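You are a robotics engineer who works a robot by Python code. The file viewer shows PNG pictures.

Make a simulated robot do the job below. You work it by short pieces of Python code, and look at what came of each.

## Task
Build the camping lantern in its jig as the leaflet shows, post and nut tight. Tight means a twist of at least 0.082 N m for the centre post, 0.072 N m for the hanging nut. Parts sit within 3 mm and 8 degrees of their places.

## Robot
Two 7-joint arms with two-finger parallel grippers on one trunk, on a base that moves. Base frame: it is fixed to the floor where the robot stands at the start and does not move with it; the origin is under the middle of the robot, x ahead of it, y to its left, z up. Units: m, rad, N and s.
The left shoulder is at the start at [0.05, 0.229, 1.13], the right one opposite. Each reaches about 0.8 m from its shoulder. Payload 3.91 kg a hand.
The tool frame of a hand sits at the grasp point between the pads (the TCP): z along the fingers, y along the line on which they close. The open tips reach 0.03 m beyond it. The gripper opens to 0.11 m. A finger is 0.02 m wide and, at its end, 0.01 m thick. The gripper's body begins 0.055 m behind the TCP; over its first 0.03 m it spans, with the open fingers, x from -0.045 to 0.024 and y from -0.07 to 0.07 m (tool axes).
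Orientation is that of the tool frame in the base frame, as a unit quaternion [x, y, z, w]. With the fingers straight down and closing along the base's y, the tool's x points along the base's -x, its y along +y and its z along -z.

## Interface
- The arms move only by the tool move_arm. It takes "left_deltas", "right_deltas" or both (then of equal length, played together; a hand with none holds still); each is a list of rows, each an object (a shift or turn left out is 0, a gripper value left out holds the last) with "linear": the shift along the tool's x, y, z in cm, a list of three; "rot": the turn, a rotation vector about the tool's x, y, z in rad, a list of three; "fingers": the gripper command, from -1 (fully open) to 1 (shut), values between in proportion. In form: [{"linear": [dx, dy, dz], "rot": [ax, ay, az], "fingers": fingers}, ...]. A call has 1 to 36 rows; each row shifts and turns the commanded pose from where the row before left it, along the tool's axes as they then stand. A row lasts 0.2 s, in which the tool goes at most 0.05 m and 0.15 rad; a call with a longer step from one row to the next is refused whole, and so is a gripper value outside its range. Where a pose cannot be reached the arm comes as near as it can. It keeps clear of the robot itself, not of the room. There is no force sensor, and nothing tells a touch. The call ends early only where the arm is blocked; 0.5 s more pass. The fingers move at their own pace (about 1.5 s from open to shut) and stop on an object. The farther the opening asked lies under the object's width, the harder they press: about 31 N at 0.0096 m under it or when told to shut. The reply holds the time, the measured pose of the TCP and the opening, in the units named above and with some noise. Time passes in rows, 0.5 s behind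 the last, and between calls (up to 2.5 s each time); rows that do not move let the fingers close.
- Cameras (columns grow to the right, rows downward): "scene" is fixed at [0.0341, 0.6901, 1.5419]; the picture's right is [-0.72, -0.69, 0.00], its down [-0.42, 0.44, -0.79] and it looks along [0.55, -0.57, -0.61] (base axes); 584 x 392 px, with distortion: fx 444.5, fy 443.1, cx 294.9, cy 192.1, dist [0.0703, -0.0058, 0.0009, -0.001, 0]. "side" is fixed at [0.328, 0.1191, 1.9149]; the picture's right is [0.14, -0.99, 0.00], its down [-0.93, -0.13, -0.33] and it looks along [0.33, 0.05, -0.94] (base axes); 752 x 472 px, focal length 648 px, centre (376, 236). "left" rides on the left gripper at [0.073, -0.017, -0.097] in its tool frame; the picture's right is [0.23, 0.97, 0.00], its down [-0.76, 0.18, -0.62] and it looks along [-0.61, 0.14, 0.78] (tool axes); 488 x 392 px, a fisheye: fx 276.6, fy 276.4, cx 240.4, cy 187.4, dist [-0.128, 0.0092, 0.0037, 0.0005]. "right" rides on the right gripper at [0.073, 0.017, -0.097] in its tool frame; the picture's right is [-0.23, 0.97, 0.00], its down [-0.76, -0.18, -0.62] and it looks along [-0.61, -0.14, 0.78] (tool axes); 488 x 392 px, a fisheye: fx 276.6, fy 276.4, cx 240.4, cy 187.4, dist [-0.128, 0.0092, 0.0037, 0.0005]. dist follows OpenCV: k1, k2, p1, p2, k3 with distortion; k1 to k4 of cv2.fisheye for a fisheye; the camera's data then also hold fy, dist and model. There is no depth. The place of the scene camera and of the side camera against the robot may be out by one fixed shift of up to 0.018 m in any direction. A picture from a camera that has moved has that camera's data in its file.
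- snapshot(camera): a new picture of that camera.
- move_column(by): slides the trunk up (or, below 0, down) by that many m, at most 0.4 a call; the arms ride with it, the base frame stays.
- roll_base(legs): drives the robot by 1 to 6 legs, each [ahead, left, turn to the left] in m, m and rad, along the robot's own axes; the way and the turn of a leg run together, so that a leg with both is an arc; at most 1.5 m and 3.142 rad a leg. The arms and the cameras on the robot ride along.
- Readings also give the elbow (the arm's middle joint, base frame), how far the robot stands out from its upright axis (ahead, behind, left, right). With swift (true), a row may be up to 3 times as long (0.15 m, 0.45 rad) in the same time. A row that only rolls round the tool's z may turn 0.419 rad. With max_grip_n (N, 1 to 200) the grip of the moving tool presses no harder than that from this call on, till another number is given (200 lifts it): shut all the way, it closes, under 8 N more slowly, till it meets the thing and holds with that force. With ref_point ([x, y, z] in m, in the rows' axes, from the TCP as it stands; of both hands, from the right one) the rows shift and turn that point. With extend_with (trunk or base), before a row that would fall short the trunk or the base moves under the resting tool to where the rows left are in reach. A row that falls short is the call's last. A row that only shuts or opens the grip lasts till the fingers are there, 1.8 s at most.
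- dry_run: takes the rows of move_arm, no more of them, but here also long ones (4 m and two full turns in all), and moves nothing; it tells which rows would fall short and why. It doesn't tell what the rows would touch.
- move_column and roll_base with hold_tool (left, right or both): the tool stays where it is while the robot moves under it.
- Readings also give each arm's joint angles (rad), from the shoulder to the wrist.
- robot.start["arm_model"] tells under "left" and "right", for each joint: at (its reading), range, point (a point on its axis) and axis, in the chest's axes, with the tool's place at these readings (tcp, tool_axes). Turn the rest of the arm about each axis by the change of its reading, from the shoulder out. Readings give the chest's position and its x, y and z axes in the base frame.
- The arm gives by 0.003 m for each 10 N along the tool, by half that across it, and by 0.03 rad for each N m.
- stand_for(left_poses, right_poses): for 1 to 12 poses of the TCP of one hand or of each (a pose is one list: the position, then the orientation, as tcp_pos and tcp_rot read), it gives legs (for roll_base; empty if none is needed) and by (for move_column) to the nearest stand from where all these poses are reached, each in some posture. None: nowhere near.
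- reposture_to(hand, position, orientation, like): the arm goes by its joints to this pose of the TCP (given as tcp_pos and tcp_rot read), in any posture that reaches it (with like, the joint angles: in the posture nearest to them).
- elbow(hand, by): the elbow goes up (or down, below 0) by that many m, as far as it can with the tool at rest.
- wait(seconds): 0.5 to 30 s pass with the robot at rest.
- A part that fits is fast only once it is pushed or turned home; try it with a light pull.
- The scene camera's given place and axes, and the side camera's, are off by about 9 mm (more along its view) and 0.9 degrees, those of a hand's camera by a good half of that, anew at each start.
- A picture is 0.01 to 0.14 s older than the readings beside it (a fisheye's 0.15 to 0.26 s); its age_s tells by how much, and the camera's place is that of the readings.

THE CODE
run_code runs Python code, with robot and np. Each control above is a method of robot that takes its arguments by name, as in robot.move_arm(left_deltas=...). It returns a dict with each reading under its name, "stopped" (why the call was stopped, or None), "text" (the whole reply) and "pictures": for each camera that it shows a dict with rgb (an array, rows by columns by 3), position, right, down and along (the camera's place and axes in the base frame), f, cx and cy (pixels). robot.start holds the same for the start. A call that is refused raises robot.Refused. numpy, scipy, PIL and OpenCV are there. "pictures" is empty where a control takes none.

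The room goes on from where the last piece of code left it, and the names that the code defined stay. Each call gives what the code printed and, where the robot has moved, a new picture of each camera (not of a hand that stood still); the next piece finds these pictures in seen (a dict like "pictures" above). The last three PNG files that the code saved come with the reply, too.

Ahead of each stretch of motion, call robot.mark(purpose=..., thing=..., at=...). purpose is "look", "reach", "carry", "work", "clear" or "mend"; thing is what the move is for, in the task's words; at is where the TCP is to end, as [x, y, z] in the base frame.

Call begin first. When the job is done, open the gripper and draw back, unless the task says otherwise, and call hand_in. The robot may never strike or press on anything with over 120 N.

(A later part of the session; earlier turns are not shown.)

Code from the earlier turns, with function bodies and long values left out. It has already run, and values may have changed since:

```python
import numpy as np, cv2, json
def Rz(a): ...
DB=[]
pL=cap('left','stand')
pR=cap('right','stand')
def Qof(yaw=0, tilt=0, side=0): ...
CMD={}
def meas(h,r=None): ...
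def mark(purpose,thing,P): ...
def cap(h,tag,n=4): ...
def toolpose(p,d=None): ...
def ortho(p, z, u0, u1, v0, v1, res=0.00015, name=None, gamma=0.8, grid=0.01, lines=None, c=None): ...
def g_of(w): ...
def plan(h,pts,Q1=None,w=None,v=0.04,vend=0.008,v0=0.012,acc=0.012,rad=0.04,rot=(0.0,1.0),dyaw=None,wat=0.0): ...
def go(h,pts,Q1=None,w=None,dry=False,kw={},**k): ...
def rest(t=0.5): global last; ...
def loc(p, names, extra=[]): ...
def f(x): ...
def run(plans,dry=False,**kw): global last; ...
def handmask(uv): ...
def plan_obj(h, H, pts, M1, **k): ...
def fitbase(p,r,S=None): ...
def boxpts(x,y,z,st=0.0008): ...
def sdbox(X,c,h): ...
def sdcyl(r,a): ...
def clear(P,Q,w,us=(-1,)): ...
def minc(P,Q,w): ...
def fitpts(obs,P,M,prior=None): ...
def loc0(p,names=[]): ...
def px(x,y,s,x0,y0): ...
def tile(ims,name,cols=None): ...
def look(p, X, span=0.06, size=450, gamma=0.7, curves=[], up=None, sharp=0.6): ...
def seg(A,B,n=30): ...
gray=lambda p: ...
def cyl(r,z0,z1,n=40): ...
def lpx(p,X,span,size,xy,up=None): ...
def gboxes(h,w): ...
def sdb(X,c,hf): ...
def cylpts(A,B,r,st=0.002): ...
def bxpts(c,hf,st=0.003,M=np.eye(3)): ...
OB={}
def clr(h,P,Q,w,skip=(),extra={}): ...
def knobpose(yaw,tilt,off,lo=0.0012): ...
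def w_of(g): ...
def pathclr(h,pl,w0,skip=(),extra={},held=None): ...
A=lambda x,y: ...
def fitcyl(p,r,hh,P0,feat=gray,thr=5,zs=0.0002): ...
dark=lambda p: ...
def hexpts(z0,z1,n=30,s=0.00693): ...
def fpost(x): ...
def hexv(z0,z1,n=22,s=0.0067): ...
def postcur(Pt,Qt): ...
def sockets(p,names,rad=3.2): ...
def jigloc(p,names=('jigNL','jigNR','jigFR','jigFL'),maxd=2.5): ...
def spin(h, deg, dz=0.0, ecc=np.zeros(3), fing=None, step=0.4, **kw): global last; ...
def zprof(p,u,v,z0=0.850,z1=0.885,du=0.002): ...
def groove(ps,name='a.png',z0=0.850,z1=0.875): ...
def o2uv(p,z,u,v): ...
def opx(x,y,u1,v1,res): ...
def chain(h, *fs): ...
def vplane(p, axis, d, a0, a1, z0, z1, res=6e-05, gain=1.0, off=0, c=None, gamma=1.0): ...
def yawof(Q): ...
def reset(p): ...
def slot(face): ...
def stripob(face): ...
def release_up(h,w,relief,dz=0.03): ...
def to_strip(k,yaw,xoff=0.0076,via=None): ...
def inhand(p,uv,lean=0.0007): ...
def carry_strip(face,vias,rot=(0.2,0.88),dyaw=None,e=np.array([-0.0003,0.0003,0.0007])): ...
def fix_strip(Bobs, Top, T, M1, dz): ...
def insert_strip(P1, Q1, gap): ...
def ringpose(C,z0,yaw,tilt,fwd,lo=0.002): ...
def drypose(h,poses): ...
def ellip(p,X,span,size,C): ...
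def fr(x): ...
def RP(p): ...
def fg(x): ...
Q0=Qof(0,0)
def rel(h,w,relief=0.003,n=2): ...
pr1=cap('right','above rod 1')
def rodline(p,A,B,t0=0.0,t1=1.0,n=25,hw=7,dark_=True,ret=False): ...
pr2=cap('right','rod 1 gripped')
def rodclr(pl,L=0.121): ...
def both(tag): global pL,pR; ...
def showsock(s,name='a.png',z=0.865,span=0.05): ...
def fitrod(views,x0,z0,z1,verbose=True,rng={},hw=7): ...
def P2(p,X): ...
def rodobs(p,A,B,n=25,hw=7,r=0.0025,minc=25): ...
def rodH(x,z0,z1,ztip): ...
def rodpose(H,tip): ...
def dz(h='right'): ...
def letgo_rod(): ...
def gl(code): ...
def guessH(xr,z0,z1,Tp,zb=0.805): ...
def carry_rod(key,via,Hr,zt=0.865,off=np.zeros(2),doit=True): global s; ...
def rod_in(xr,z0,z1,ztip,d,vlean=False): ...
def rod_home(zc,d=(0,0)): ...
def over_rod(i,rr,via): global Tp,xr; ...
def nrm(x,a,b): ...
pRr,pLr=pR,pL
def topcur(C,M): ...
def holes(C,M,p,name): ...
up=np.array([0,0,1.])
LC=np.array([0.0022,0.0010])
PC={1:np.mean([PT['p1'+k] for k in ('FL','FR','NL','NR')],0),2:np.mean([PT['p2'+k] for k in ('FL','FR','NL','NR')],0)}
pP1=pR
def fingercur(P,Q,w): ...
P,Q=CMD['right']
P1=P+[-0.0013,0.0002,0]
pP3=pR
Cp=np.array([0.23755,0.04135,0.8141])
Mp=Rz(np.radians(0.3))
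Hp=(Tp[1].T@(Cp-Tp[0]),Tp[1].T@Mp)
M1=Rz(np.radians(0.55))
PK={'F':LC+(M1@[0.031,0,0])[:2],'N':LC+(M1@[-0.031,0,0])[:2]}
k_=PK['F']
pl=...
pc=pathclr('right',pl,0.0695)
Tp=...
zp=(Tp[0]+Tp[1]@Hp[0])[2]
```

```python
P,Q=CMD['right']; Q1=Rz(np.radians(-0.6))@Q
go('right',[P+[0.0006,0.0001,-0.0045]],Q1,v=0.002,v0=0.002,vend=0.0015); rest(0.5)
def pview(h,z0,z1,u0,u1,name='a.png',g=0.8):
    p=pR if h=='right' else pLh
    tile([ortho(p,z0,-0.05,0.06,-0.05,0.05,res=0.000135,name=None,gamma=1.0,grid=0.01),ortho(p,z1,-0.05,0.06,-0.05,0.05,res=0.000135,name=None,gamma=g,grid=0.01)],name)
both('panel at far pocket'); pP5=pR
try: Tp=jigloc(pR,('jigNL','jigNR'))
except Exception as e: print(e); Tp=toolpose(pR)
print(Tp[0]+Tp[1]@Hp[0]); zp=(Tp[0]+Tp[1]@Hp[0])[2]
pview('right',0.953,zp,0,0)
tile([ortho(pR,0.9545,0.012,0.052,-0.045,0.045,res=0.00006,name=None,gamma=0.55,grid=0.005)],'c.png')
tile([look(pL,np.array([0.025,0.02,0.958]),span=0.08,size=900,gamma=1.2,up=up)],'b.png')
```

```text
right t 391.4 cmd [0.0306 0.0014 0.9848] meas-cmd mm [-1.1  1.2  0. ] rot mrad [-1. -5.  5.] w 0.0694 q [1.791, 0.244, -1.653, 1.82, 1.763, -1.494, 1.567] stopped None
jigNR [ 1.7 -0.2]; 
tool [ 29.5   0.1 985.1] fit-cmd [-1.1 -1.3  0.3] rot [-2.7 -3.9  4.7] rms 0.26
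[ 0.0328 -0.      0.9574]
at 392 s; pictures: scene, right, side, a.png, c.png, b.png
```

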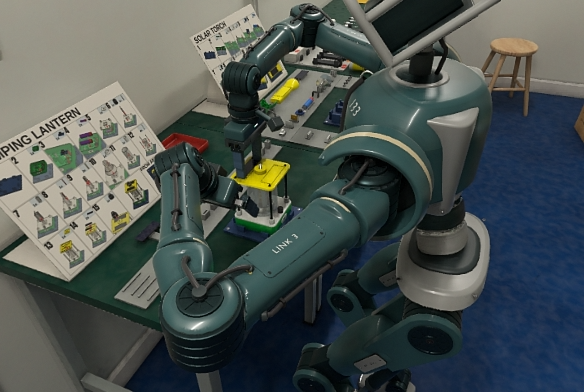

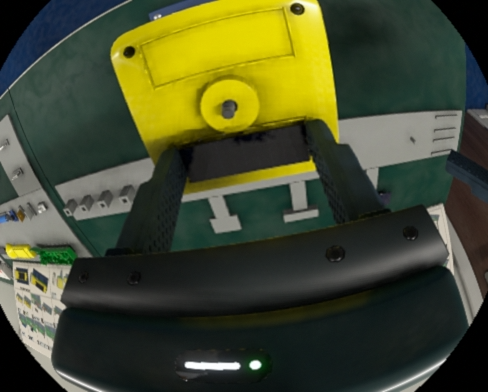

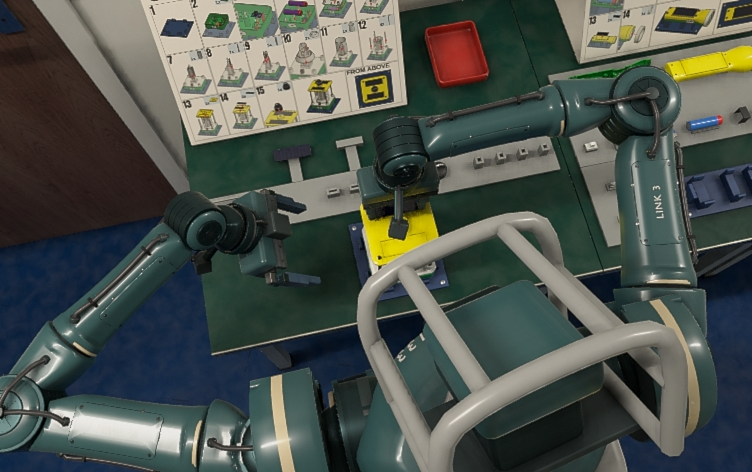

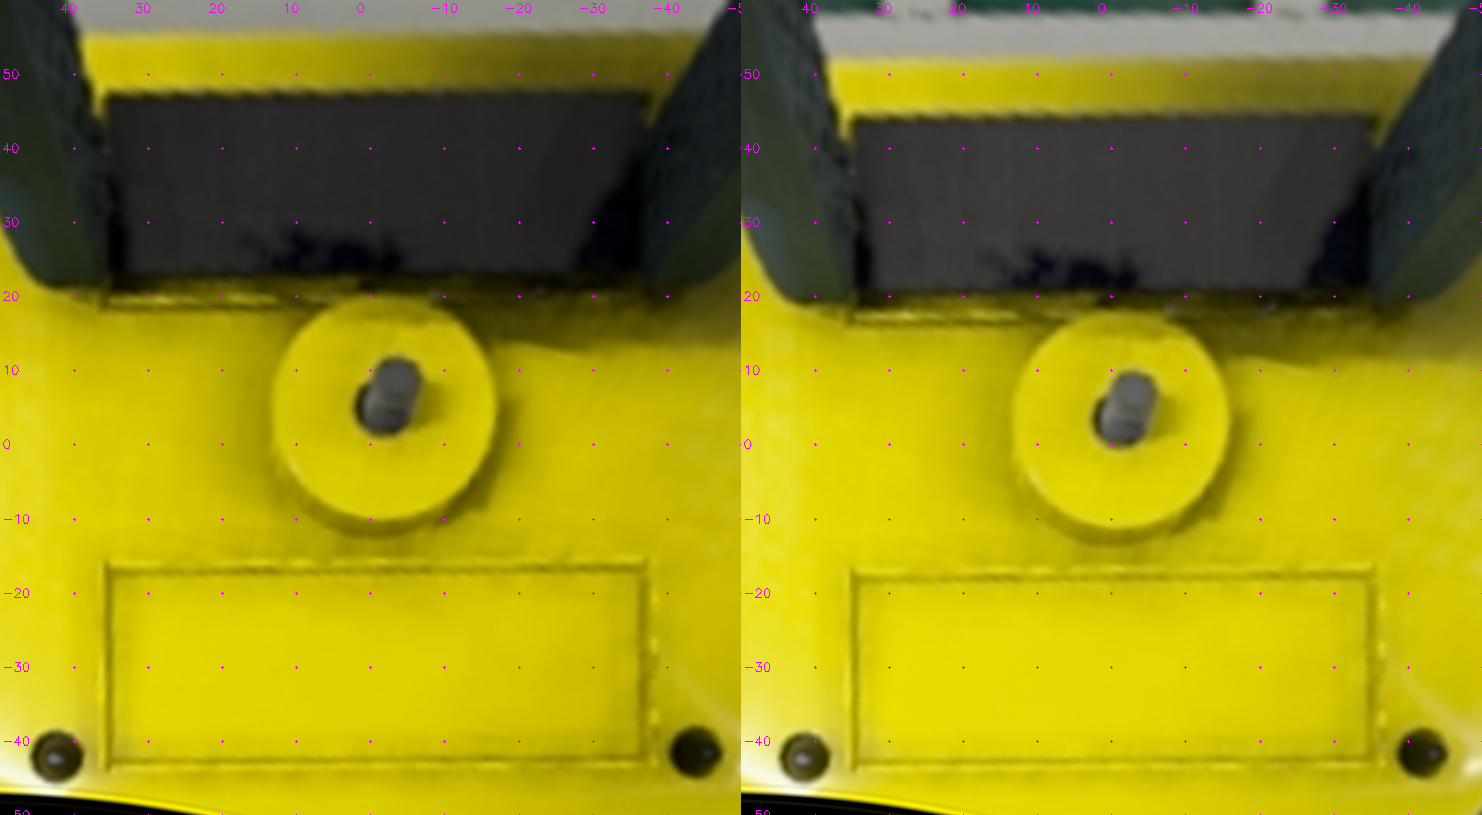

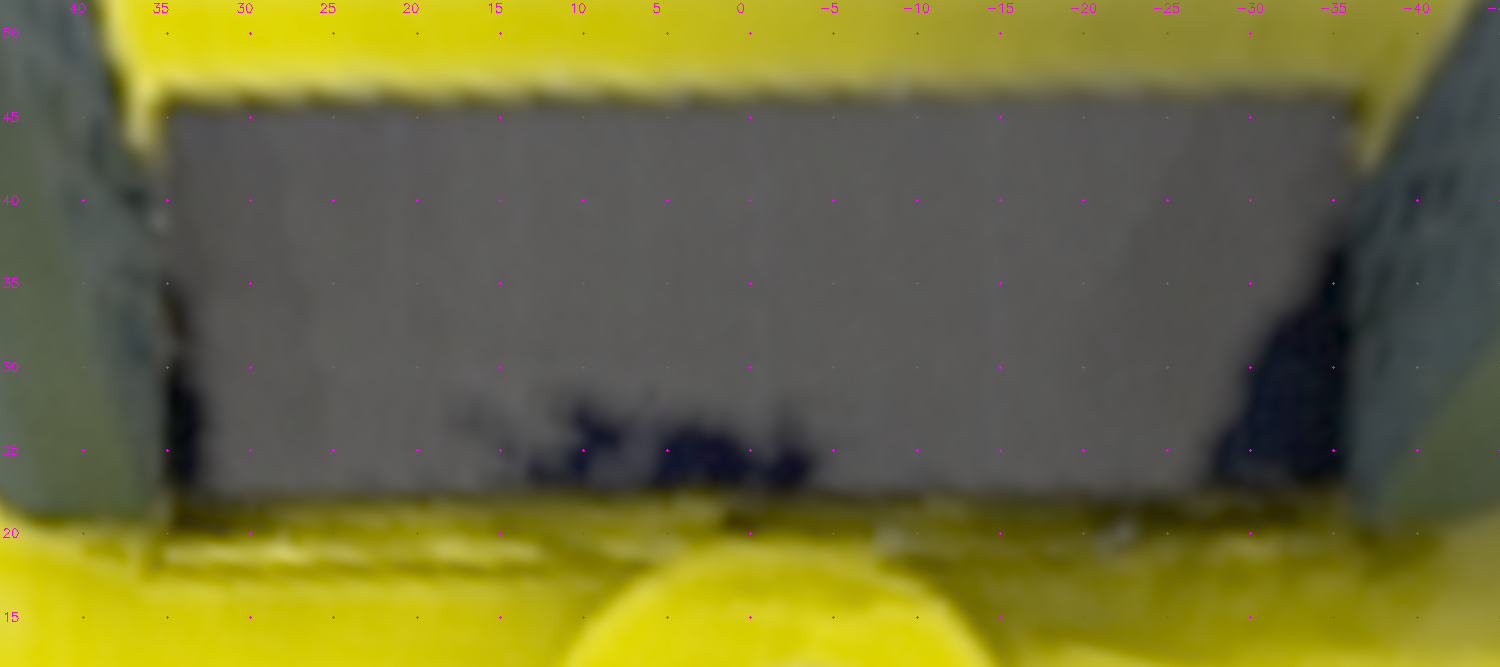

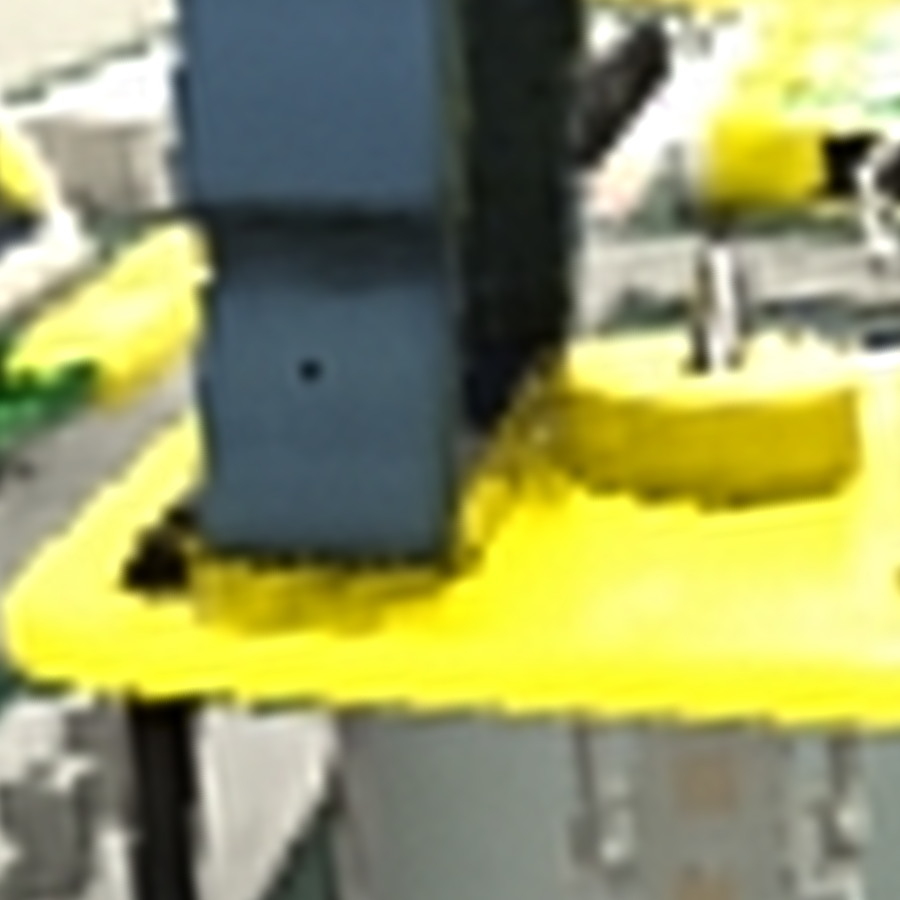

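```python
P,Q=CMD['right']
go('right',[P+[-0.0001,-0.0002,-0.0018]],None,v=0.001,v0=0.001,vend=0.001)
both('panel down'); pP6=pR
tile([ortho(pR,0.9555,0.012,0.052,-0.045,0.045,res=0.00006,name=None,gamma=0.55,grid=0.005)],'c.png')
print(dz())
```

```text
right t 392.3 cmd [0.0305 0.0012 0.983 ] meas-cmd mm [-0.6  1.5  1.5] rot mrad [ 1. -5.  5.] w 0.0694 q [1.791, 0.246, -1.653, 1.824, 1.761, -1.492, 1.569] stopped None
1.5326952214774758
at 392 s; pictures: scene, side, c.png
```

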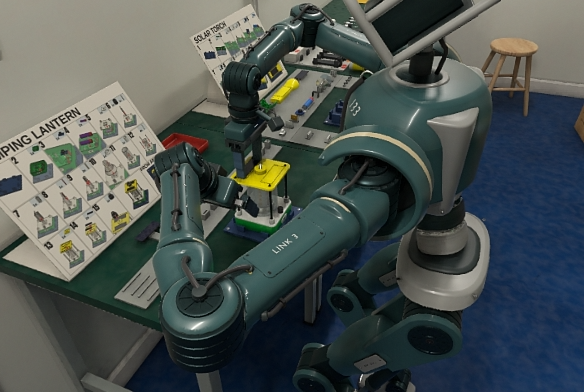

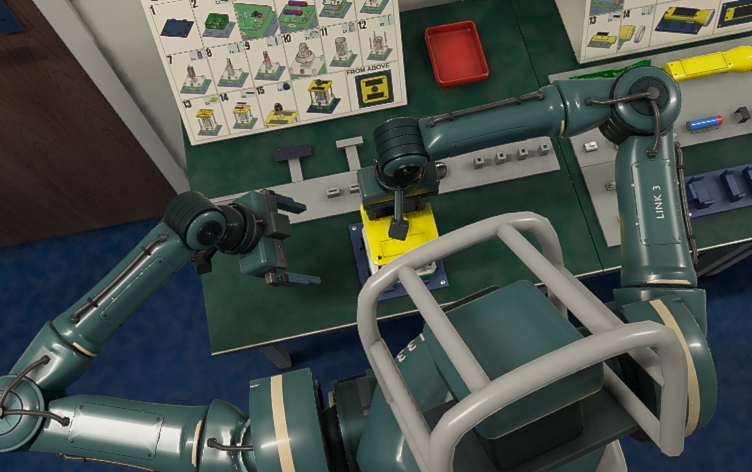

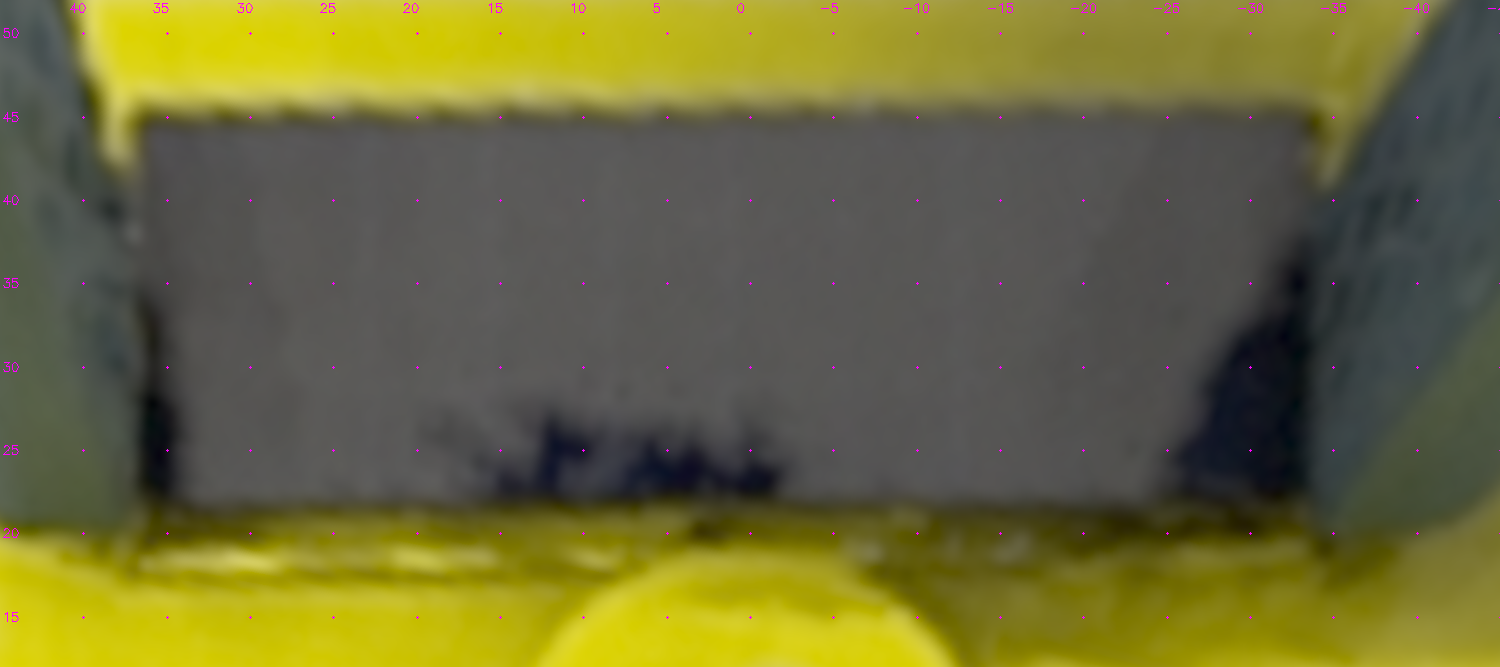

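```python
P,Q=CMD['right']
mark('clear','solar panel',P+[0,0,0.007])
run({'right':([(P+[0,0,0.001],Q),(P+[0,0,0.001],Q),(P+[0,0,0.004],Q),(P+[0,0,0.0075],Q)],[g_of(0.0755),g_of(0.0755),None,None])},max_grip_n=200); rest(0.5)
both('panel released'); pP7=pR
try: Tp=jigloc(pR,('jigNL','jigNR'))
except Exception as e: print(e); Tp=toolpose(pR)
tile([ortho(pR,0.9545,0.012,0.052,-0.045,0.045,res=0.00006,name=None,gamma=0.55,grid=0.005)],'c.png')
tile([look(pL,np.array([0.025,0.02,0.958]),span=0.08,size=900,gamma=1.2,up=up)],'b.png')
```

```text
right t 393.7 cmd [0.0305 0.0012 0.9905] meas-cmd mm [-1.6  1.4 -1.4] rot mrad [ 1. -5.  5.] w 0.0753 q [1.798, 0.246, -1.644, 1.824, 1.77, -1.501, 1.569] stopped None
jigNR [-1.   1.1]; 
tool [ 28.5   2.4 989.7] fit-cmd [-2.   1.2 -0.8] rot [ 1.3 -4.3  3.5] rms 0.23
at 394 s; pictures: scene, right, side, c.png, b.png
```

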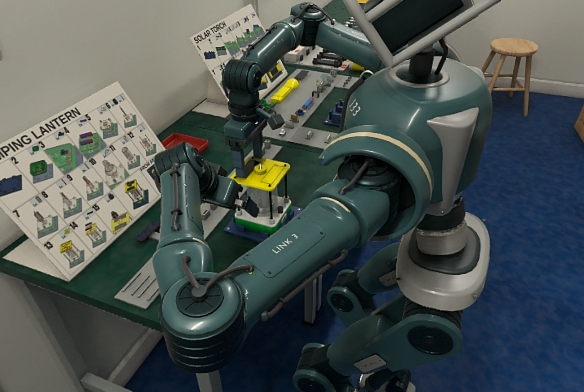

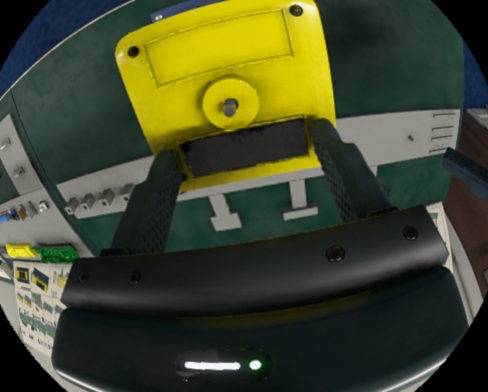

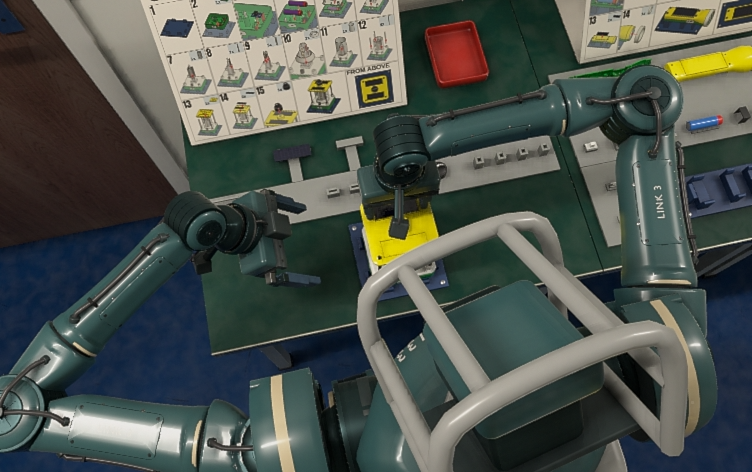

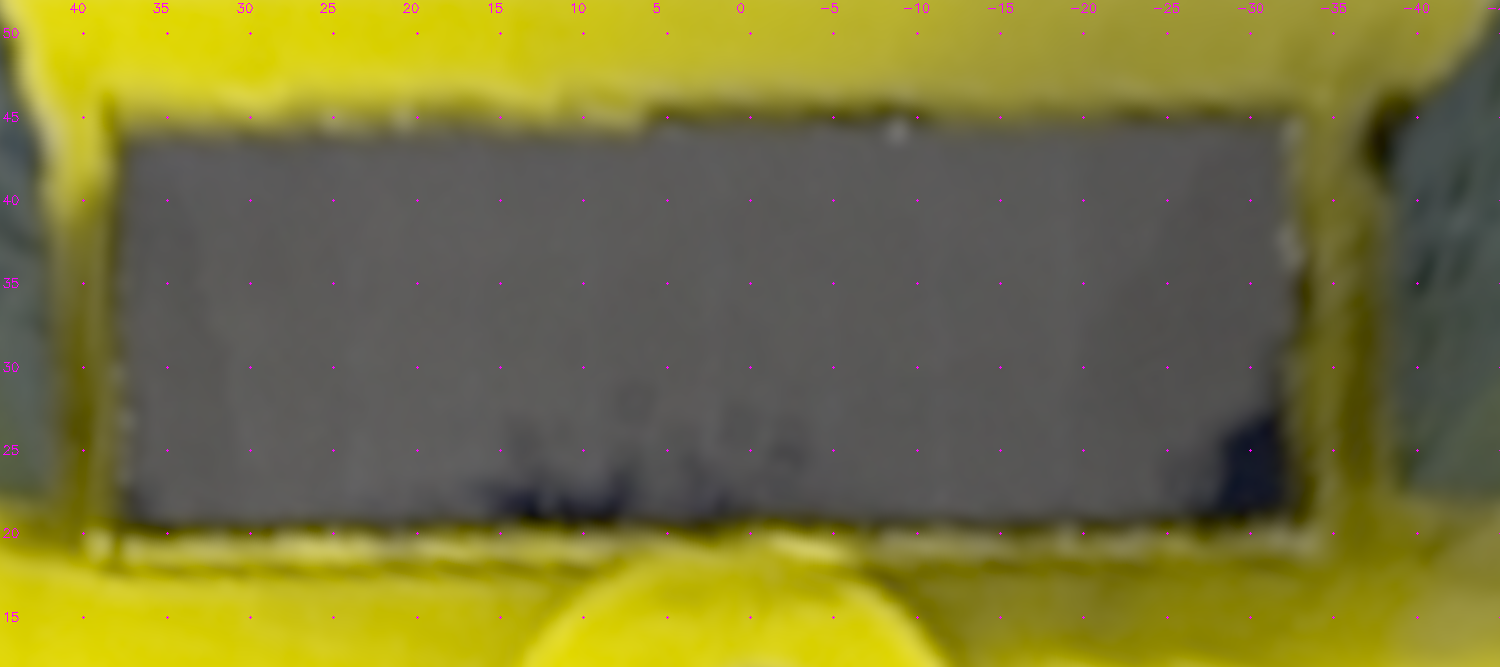

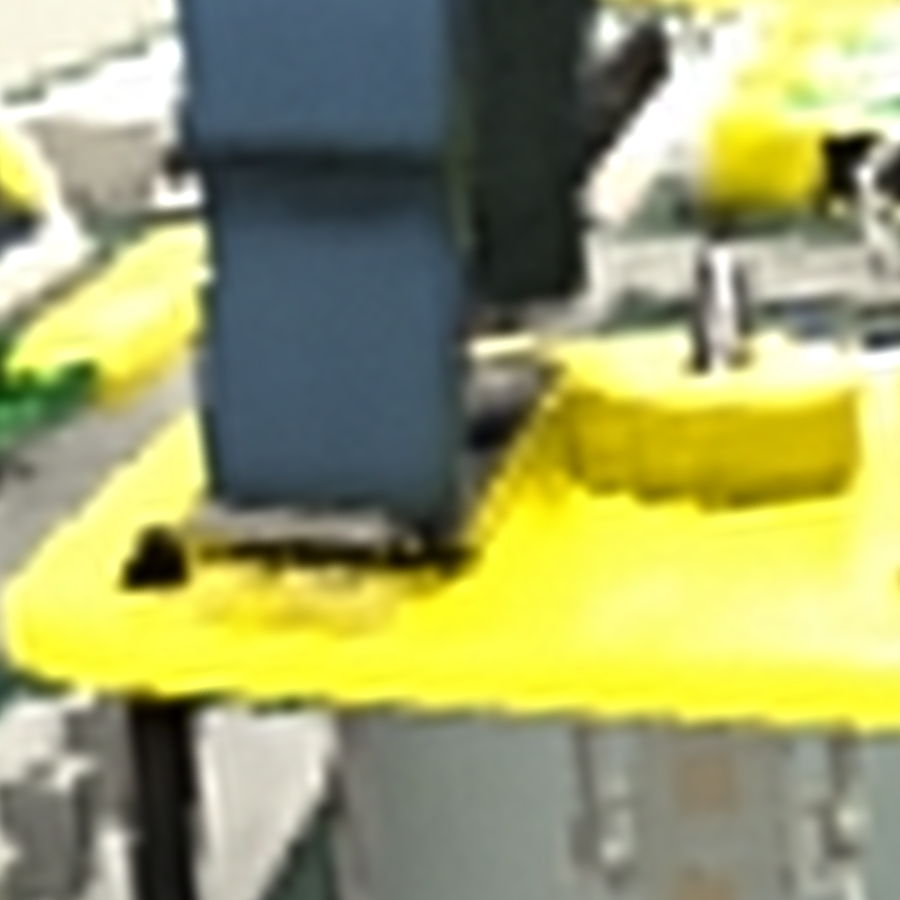

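```python
P,Q=CMD['right']; T=np.array([P[0]+0.0035,P[1]-0.0005,0.9812])
mark('work','solar panel',T)
pl=([(P+[0.001,0,0],Q),(P+[0.002,-0.0003,0],Q),(P+[0.003,-0.0005,0],Q),(P+[0.0035,-0.0005,-0.001],Q)]+[(np.array([T[0],T[1],z]),Q) for z in (0.9865,0.9845,0.9828,0.9812)],[g_of(0.034)]*8)
run({'right':pl}); print(meas('right')[0],dz())
both('panel pressed')
tile([look(pL,np.array([0.025,0.02,0.958]),span=0.08,size=900,gamma=1.2,up=up)],'b.png')
Xn=np.array([0.142,-0.105,0.818])
tile([look(p,Xn,span=0.055,size=500,gamma=0.5,up=up) for p in (pr1,pr2,pP1,pP3,pRr,DB[16],DB[15],pL,DB[209])],'a.png',3)
```

```text
right t 395.9 cmd [0.034  0.0007 0.9812] meas-cmd mm [-1.2 -0.4  1.7] rot mrad [ 1. -7.  5.] w 0.034 q [1.794, 0.246, -1.665, 1.815, 1.761, -1.48, 1.557] stopped None
[0.0328 0.0003 0.9829] 1.7000000000000348
at 396 s; pictures: scene, right, side, b.png, a.png
```

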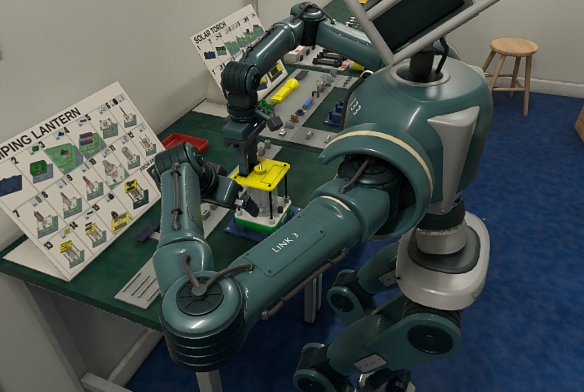

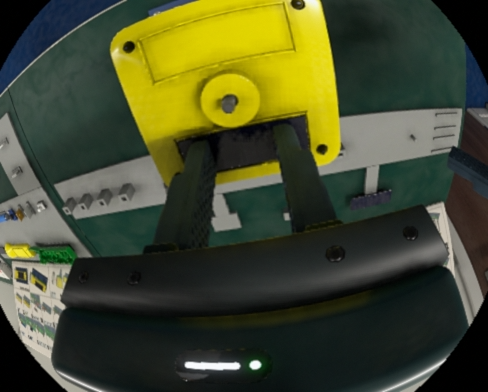

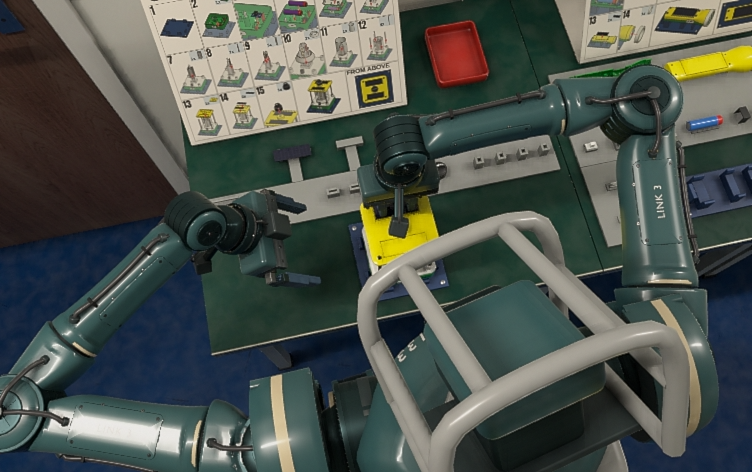

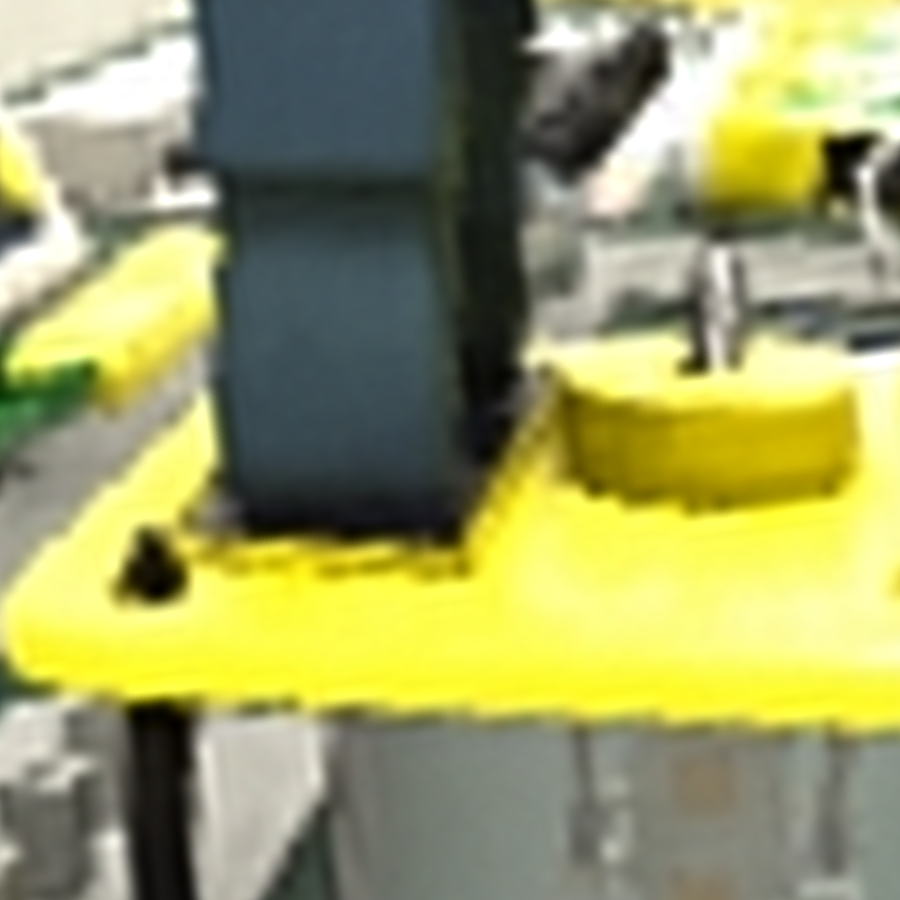

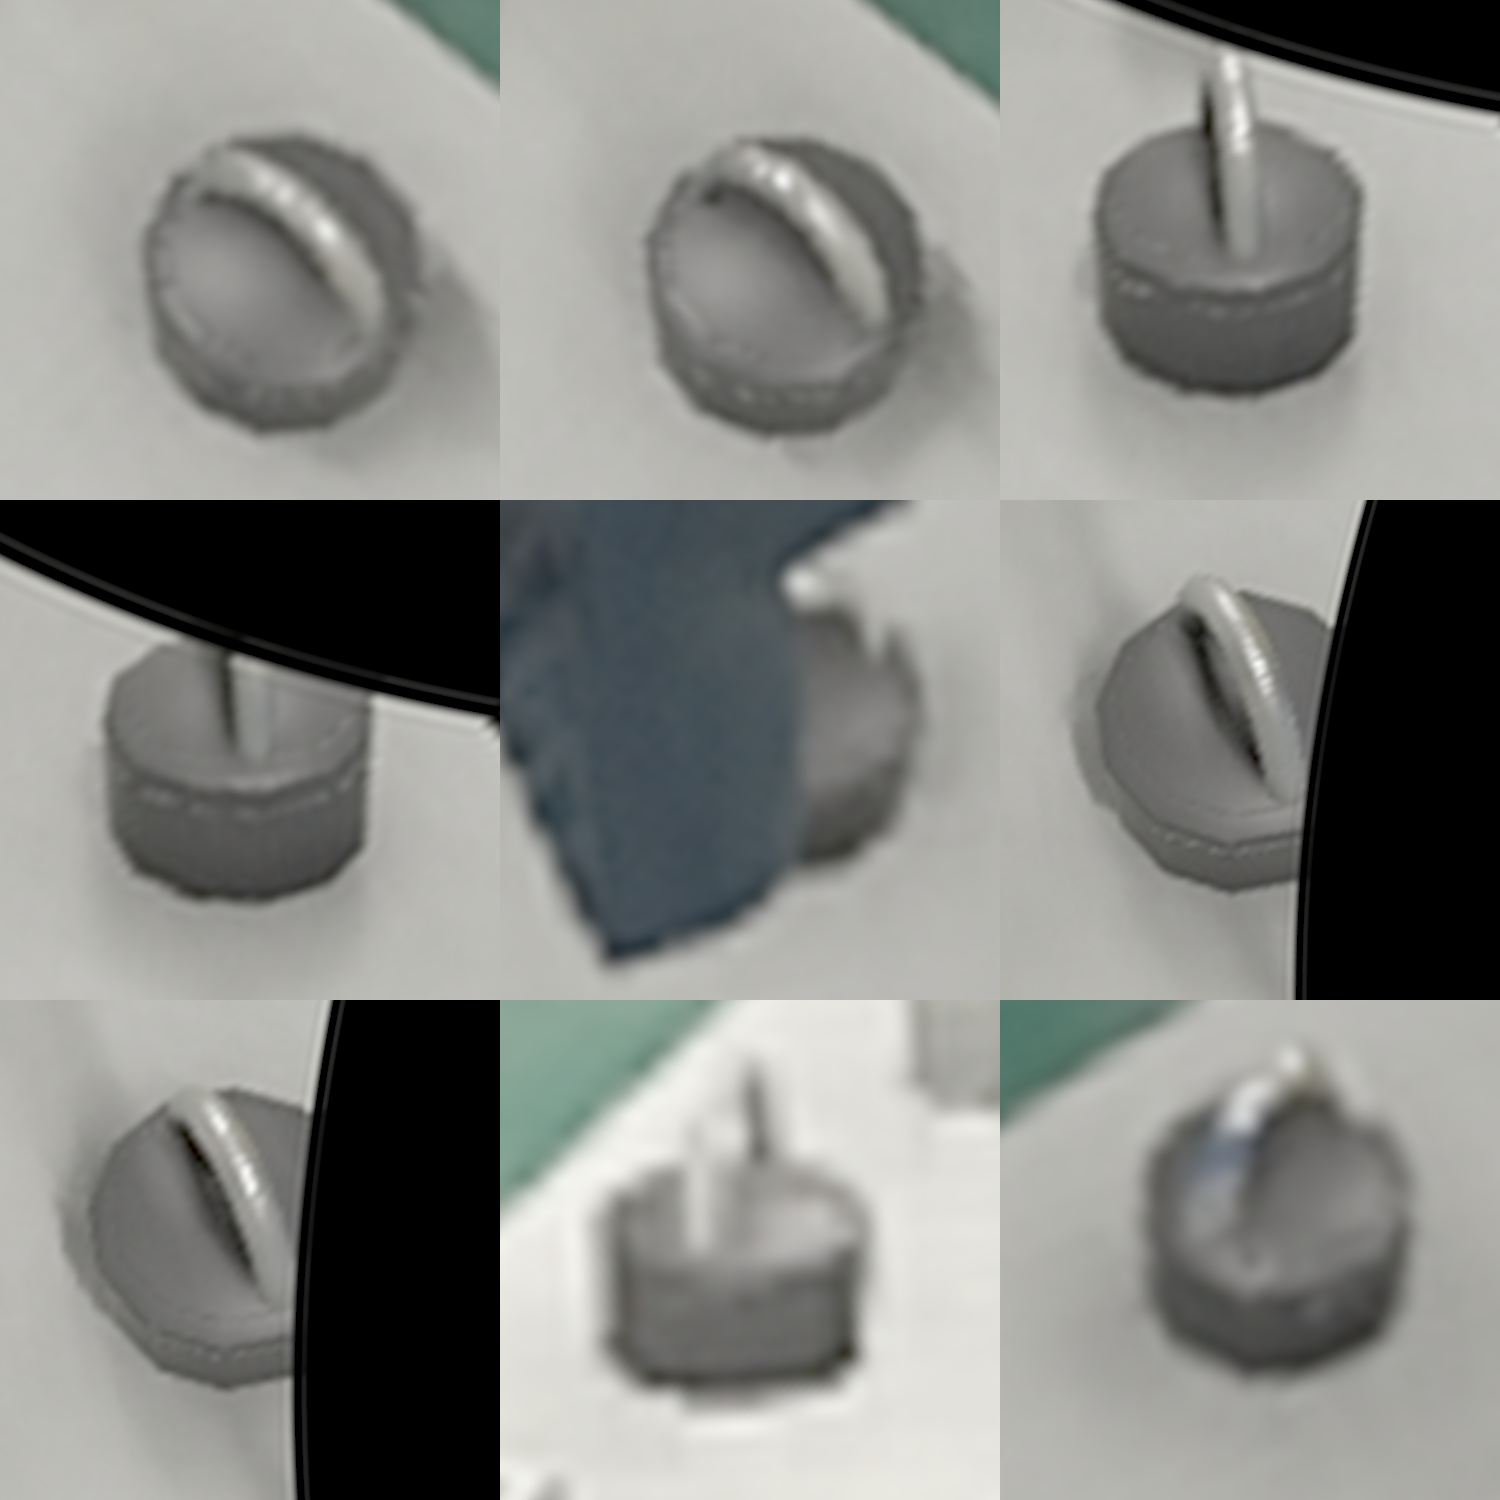

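```python
P,Q=CMD['right']; z0_=meas('right')[0][2]
go('right',[P-[0,0,0.002]],None,v=0.002,v0=0.002,vend=0.002); print('give',dz(),'moved',(meas('right')[0][2]-z0_)*1000)
def nutmodel(c,z0,z1,yaw=0,r=0.0145):
    a=np.radians(yaw+15+30*np.arange(13)); ring=np.stack([c[0]+r*np.cos(a),c[1]+r*np.sin(a)],1)
    e=np.vstack([np.linspace(p0,p1,3)[:-1] for p0,p1 in zip(ring[:-1],ring[1:])])
    return [np.c_[e,np.full(len(e),z0)],np.c_[e,np.full(len(e),z1)]]
NC=np.array([0.142,-0.108])
tile([look(p,Xn,span=0.055,size=500,gamma=0.5,up=up,curves=nutmodel(NC,0.8055,0.8205)) for p in (pr1,pr2,pP1,DB[16],pL,DB[209])],'a.png',3)
```

```text
right t 396.3 cmd [0.034  0.0007 0.9792] meas-cmd mm [-1.2 -0.4  3.6] rot mrad [ 3. -6.  5.] w 0.034 q [1.792, 0.246, -1.665, 1.815, 1.759, -1.48, 1.557] stopped None
give 3.6000000000000476 moved -0.09999999999998899
at 396 s; pictures: scene, side, a.png
```

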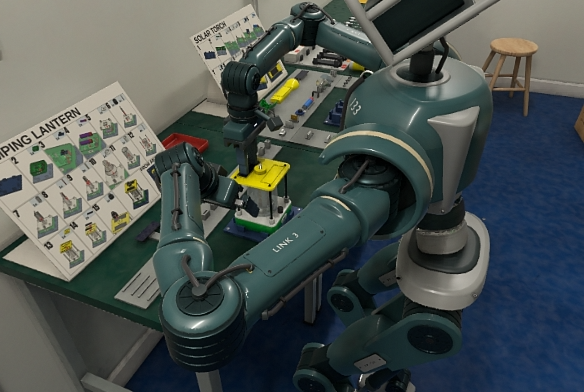

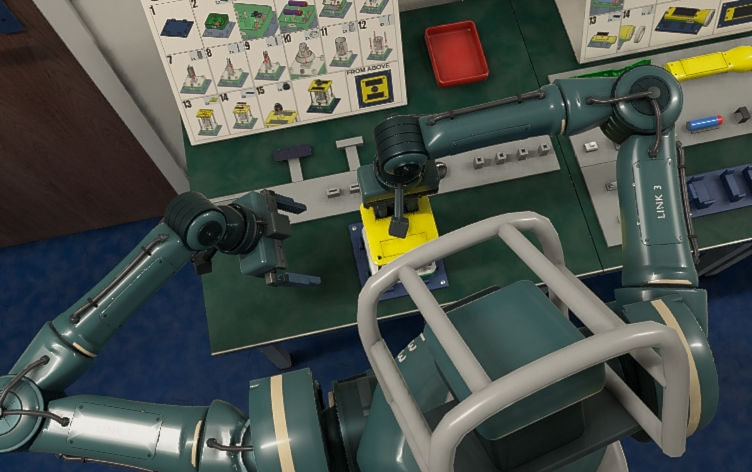

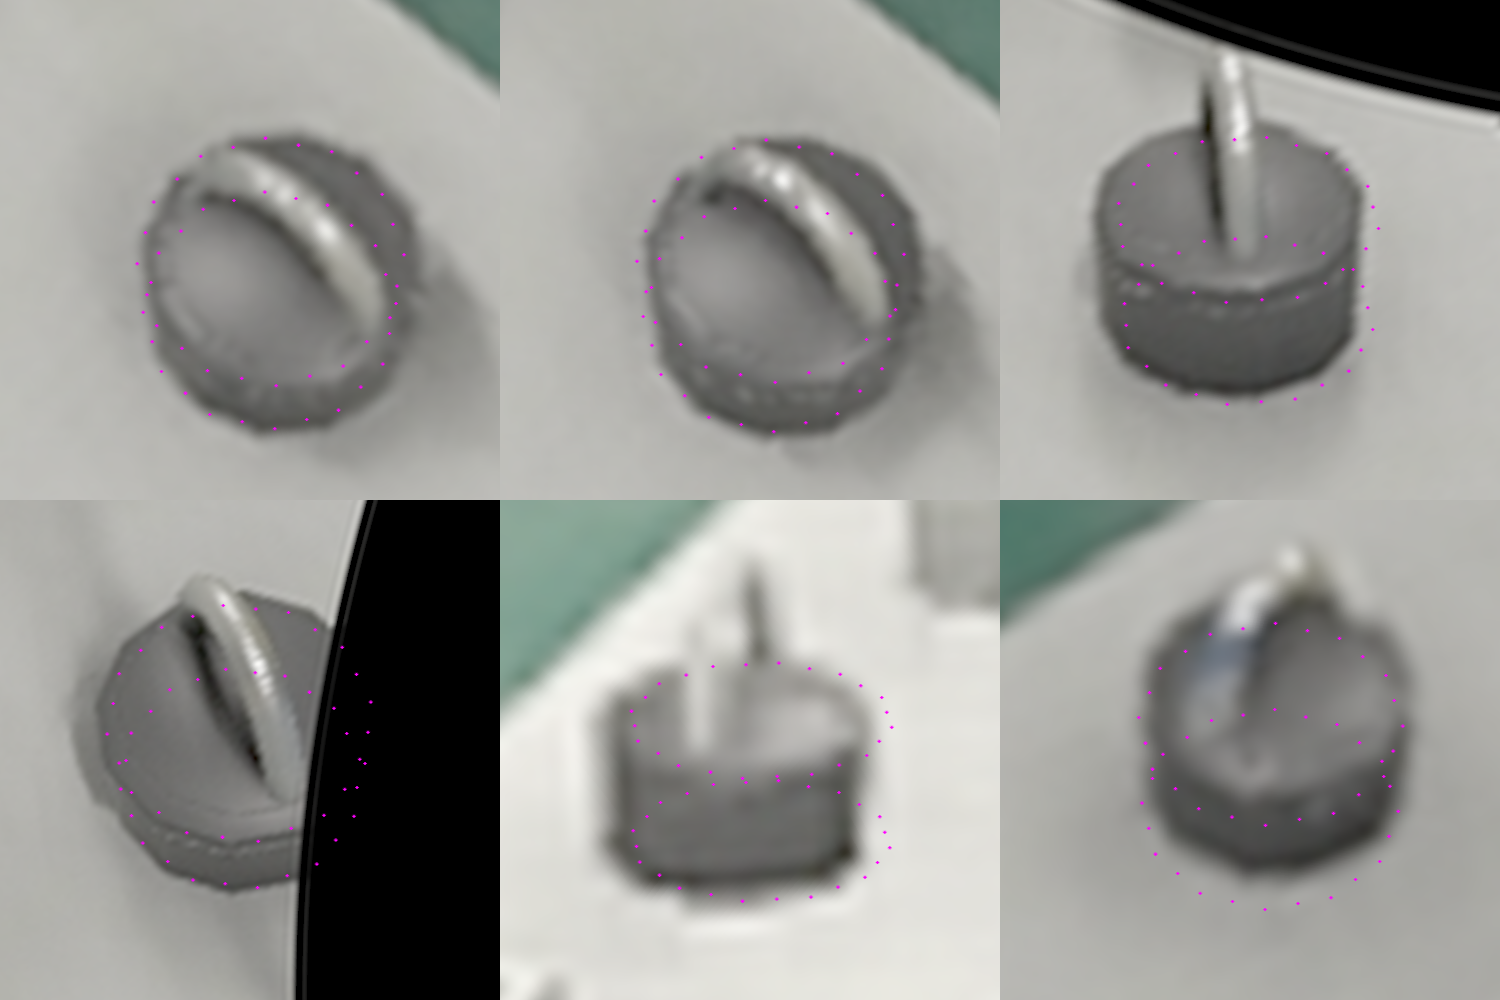

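```python
NC=np.array([0.1438,-0.1085])
P,Q=CMD['right']; OBl=OB.pop('lefthand')
G1=PC[1][:2]+[0.003,-0.001]
plr1=plan('right',[[P[0],P[1],1.012]],Q,v=0.02,v0=0.008,vend=0.012)
sv=CMD['right']; CMD['right']=plr1[0][-1]
plr=plan('right',[[0.09,-0.06,1.025],[0.15,-0.12,1.0],[NC[0],NC[1],0.93],[NC[0],NC[1],0.872]],Qof(180,0),w=0.046,wat=0.2,v=0.04,dyaw=np.pi-np.radians(yawof(Q)),rot=(0,0.9))
CMD['right']=sv
pll=plan('left',[[0.08,0.175,0.99],[G1[0]-0.02,G1[1],0.95],[G1[0],G1[1],0.89],[G1[0],G1[1],0.856]],Q0,w=0.084,wat=0.2,v=0.04,rot=(0,0.8))
print(len(plr[0]),len(pll[0]))
for P_,Q_ in plr[0]: print(np.round(P_,3),round(yawof(Q_)))
print(pathclr('right',plr,0.046)); print(pathclr('left',pll,0.11))
```

```text
25 15
[ 0.041 -0.007  1.014] 8
[ 0.049 -0.015  1.015] 15
[ 0.056 -0.023  1.017] 23
[ 0.064 -0.032  1.019] 31
[ 0.071 -0.04   1.02 ] 38
[ 0.079 -0.048  1.021] 46
[ 0.086 -0.056  1.021] 54
[ 0.094 -0.064  1.02 ] 62
[ 0.102 -0.072  1.019] 69
[ 0.109 -0.079  1.017] 77
[ 0.117 -0.087  1.014] 85
[ 0.124 -0.094  1.011] 93
[ 0.132 -0.102  1.006] 100
[ 0.138 -0.108  1.   ] 108
[ 0.144 -0.113  0.992] 116
[ 0.146 -0.115  0.981] 123
[ 0.147 -0.115  0.97 ] 131
[ 0.146 -0.113  0.959] 139
[ 0.146 -0.112  0.948] 147
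[ 0.145 -0.111  0.937] 154
[ 0.144 -0.11   0.926] 162
[ 0.144 -0.109  0.915] 170
[ 0.144 -0.109  0.904] 178
[ 0.144 -0.108  0.885] 180
[ 0.144 -0.108  0.872] 180
[(8.3, 'nut', 'tip', [0.144, -0.108, 0.872]), (26.1, 'boss', 'tip', [0.041, -0.007, 1.014]), (26.8, 'rFR', 'tip', [0.041, -0.007, 1.014]), (28.2, 'post', 'tip', [0.041, -0.007, 1.014])]
[(54.5, 'leaf', 'tip', [0.241, 0.15, 0.856]), (59.2, 'top', 'tip', [0.121, 0.168, 0.978]), (73.3, 'rFL', 'tip', [0.101, 0.171, 0.983]), (87.0, 'pin', 'tip', [0.241, 0.15, 0.856])]
at 396 s; pictures: none, as the robot has not moved
```

```python
mark('clear','solar panel',plr1[0][-1][0]); run({'right':plr1})
both('panel 2 done'); pP8=pR
tile([ortho(pR,0.9535,-0.05,0.06,-0.055,0.055,res=0.000135,name=None,gamma=0.7,grid=0.01),look(pL,np.array([0.015,0.0,0.958]),span=0.12,size=815,gamma=1.2,up=up)],'b.png')
print(run({'right':plr,'left':pll},dry=True))
```

```text
right t 397.3 cmd [0.034  0.0007 1.012 ] meas-cmd mm [-0.3  0.3  0.5] rot mrad [ 3. -6.  5.] w 0.034 q [1.831, 0.25, -1.62, 1.799, 1.81, -1.529, 1.548] stopped None
25 rows every row is in reach
None
at 397 s; pictures: scene, right, side, b.png
```

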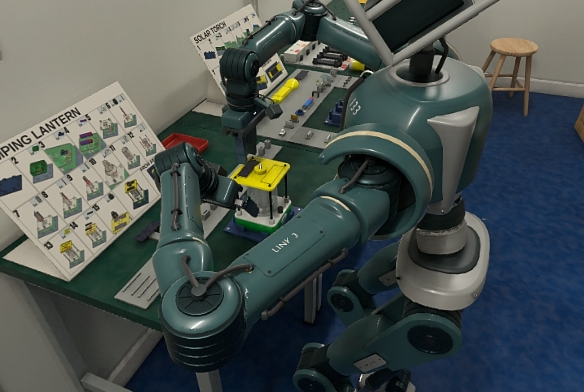

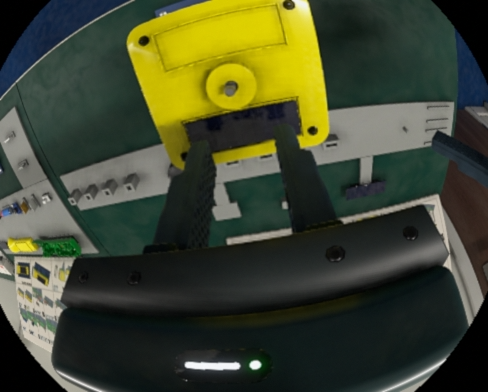

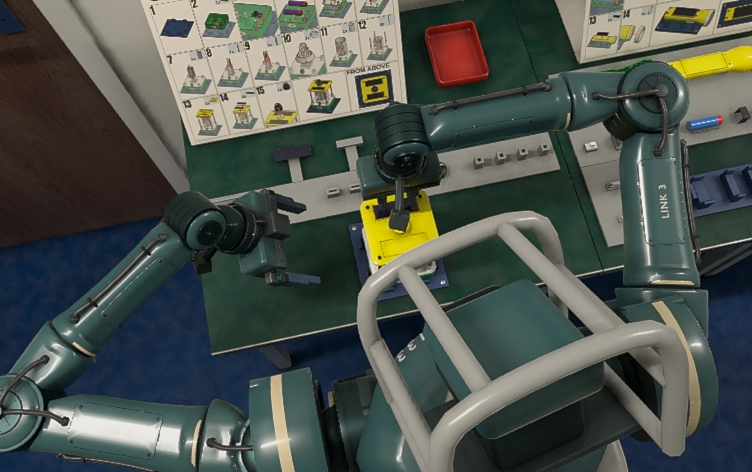

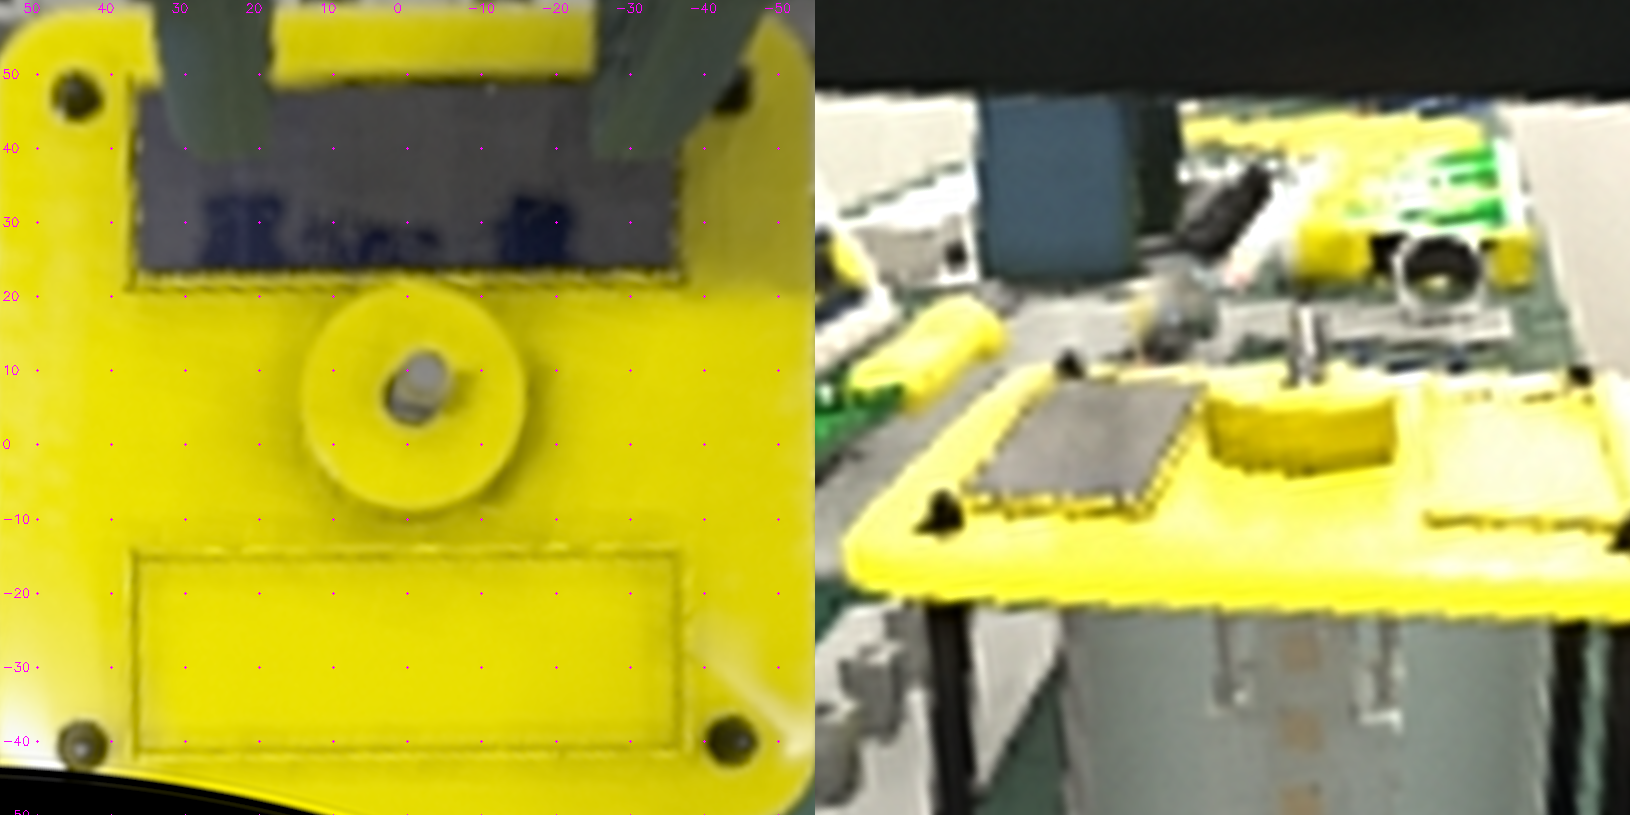

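```python
mark('reach','solar panel',[G1[0],G1[1],0.842])
run({'right':plr,'left':pll}); rest(0.5)
pLh=cap('left','above panel 1'); pN1=cap('right','above nut')
Tl=loc(pLh,['t2L','t2R','t1L','t1R','matFL','padNL','padFL'])
tile([ortho(pLh,0.8141,0.215,0.262,0.09,0.21,res=0.00008,name=None,gamma=0.6,grid=0.005)],'a.png')
```

```text
right t 402.8 cmd [ 0.1438 -0.1085  0.872 ] meas-cmd mm [ 0.7  2.3 -0.7] rot mrad [-1. -4.  3.] w 0.0459 q [1.48, 0.471, -1.658, 1.569, 1.485, -1.443, -2.026] stopped None
left t 402.8 cmd [0.2409 0.1501 0.856 ] meas-cmd mm [-3.3 -2.7  3.6] rot mrad [ 4. -3. -5.] w 0.0846 q [1.515, 0.396, -1.752, 1.089, 1.616, -1.365, 0.679] stopped None
t2L [0. 0.]; t2R [-1.5  0.5]; matFL [ 0.7 -0.2]; padNL [0. 0.]; padFL [0. 0.]; 
tool [238.2 148.5 859. ] fit-cmd [-2.7 -1.6  3. ] rot [ 2.1 -3.5 -4.8] rms 0.45
at 403 s; pictures: scene, right, left, side, a.png
```

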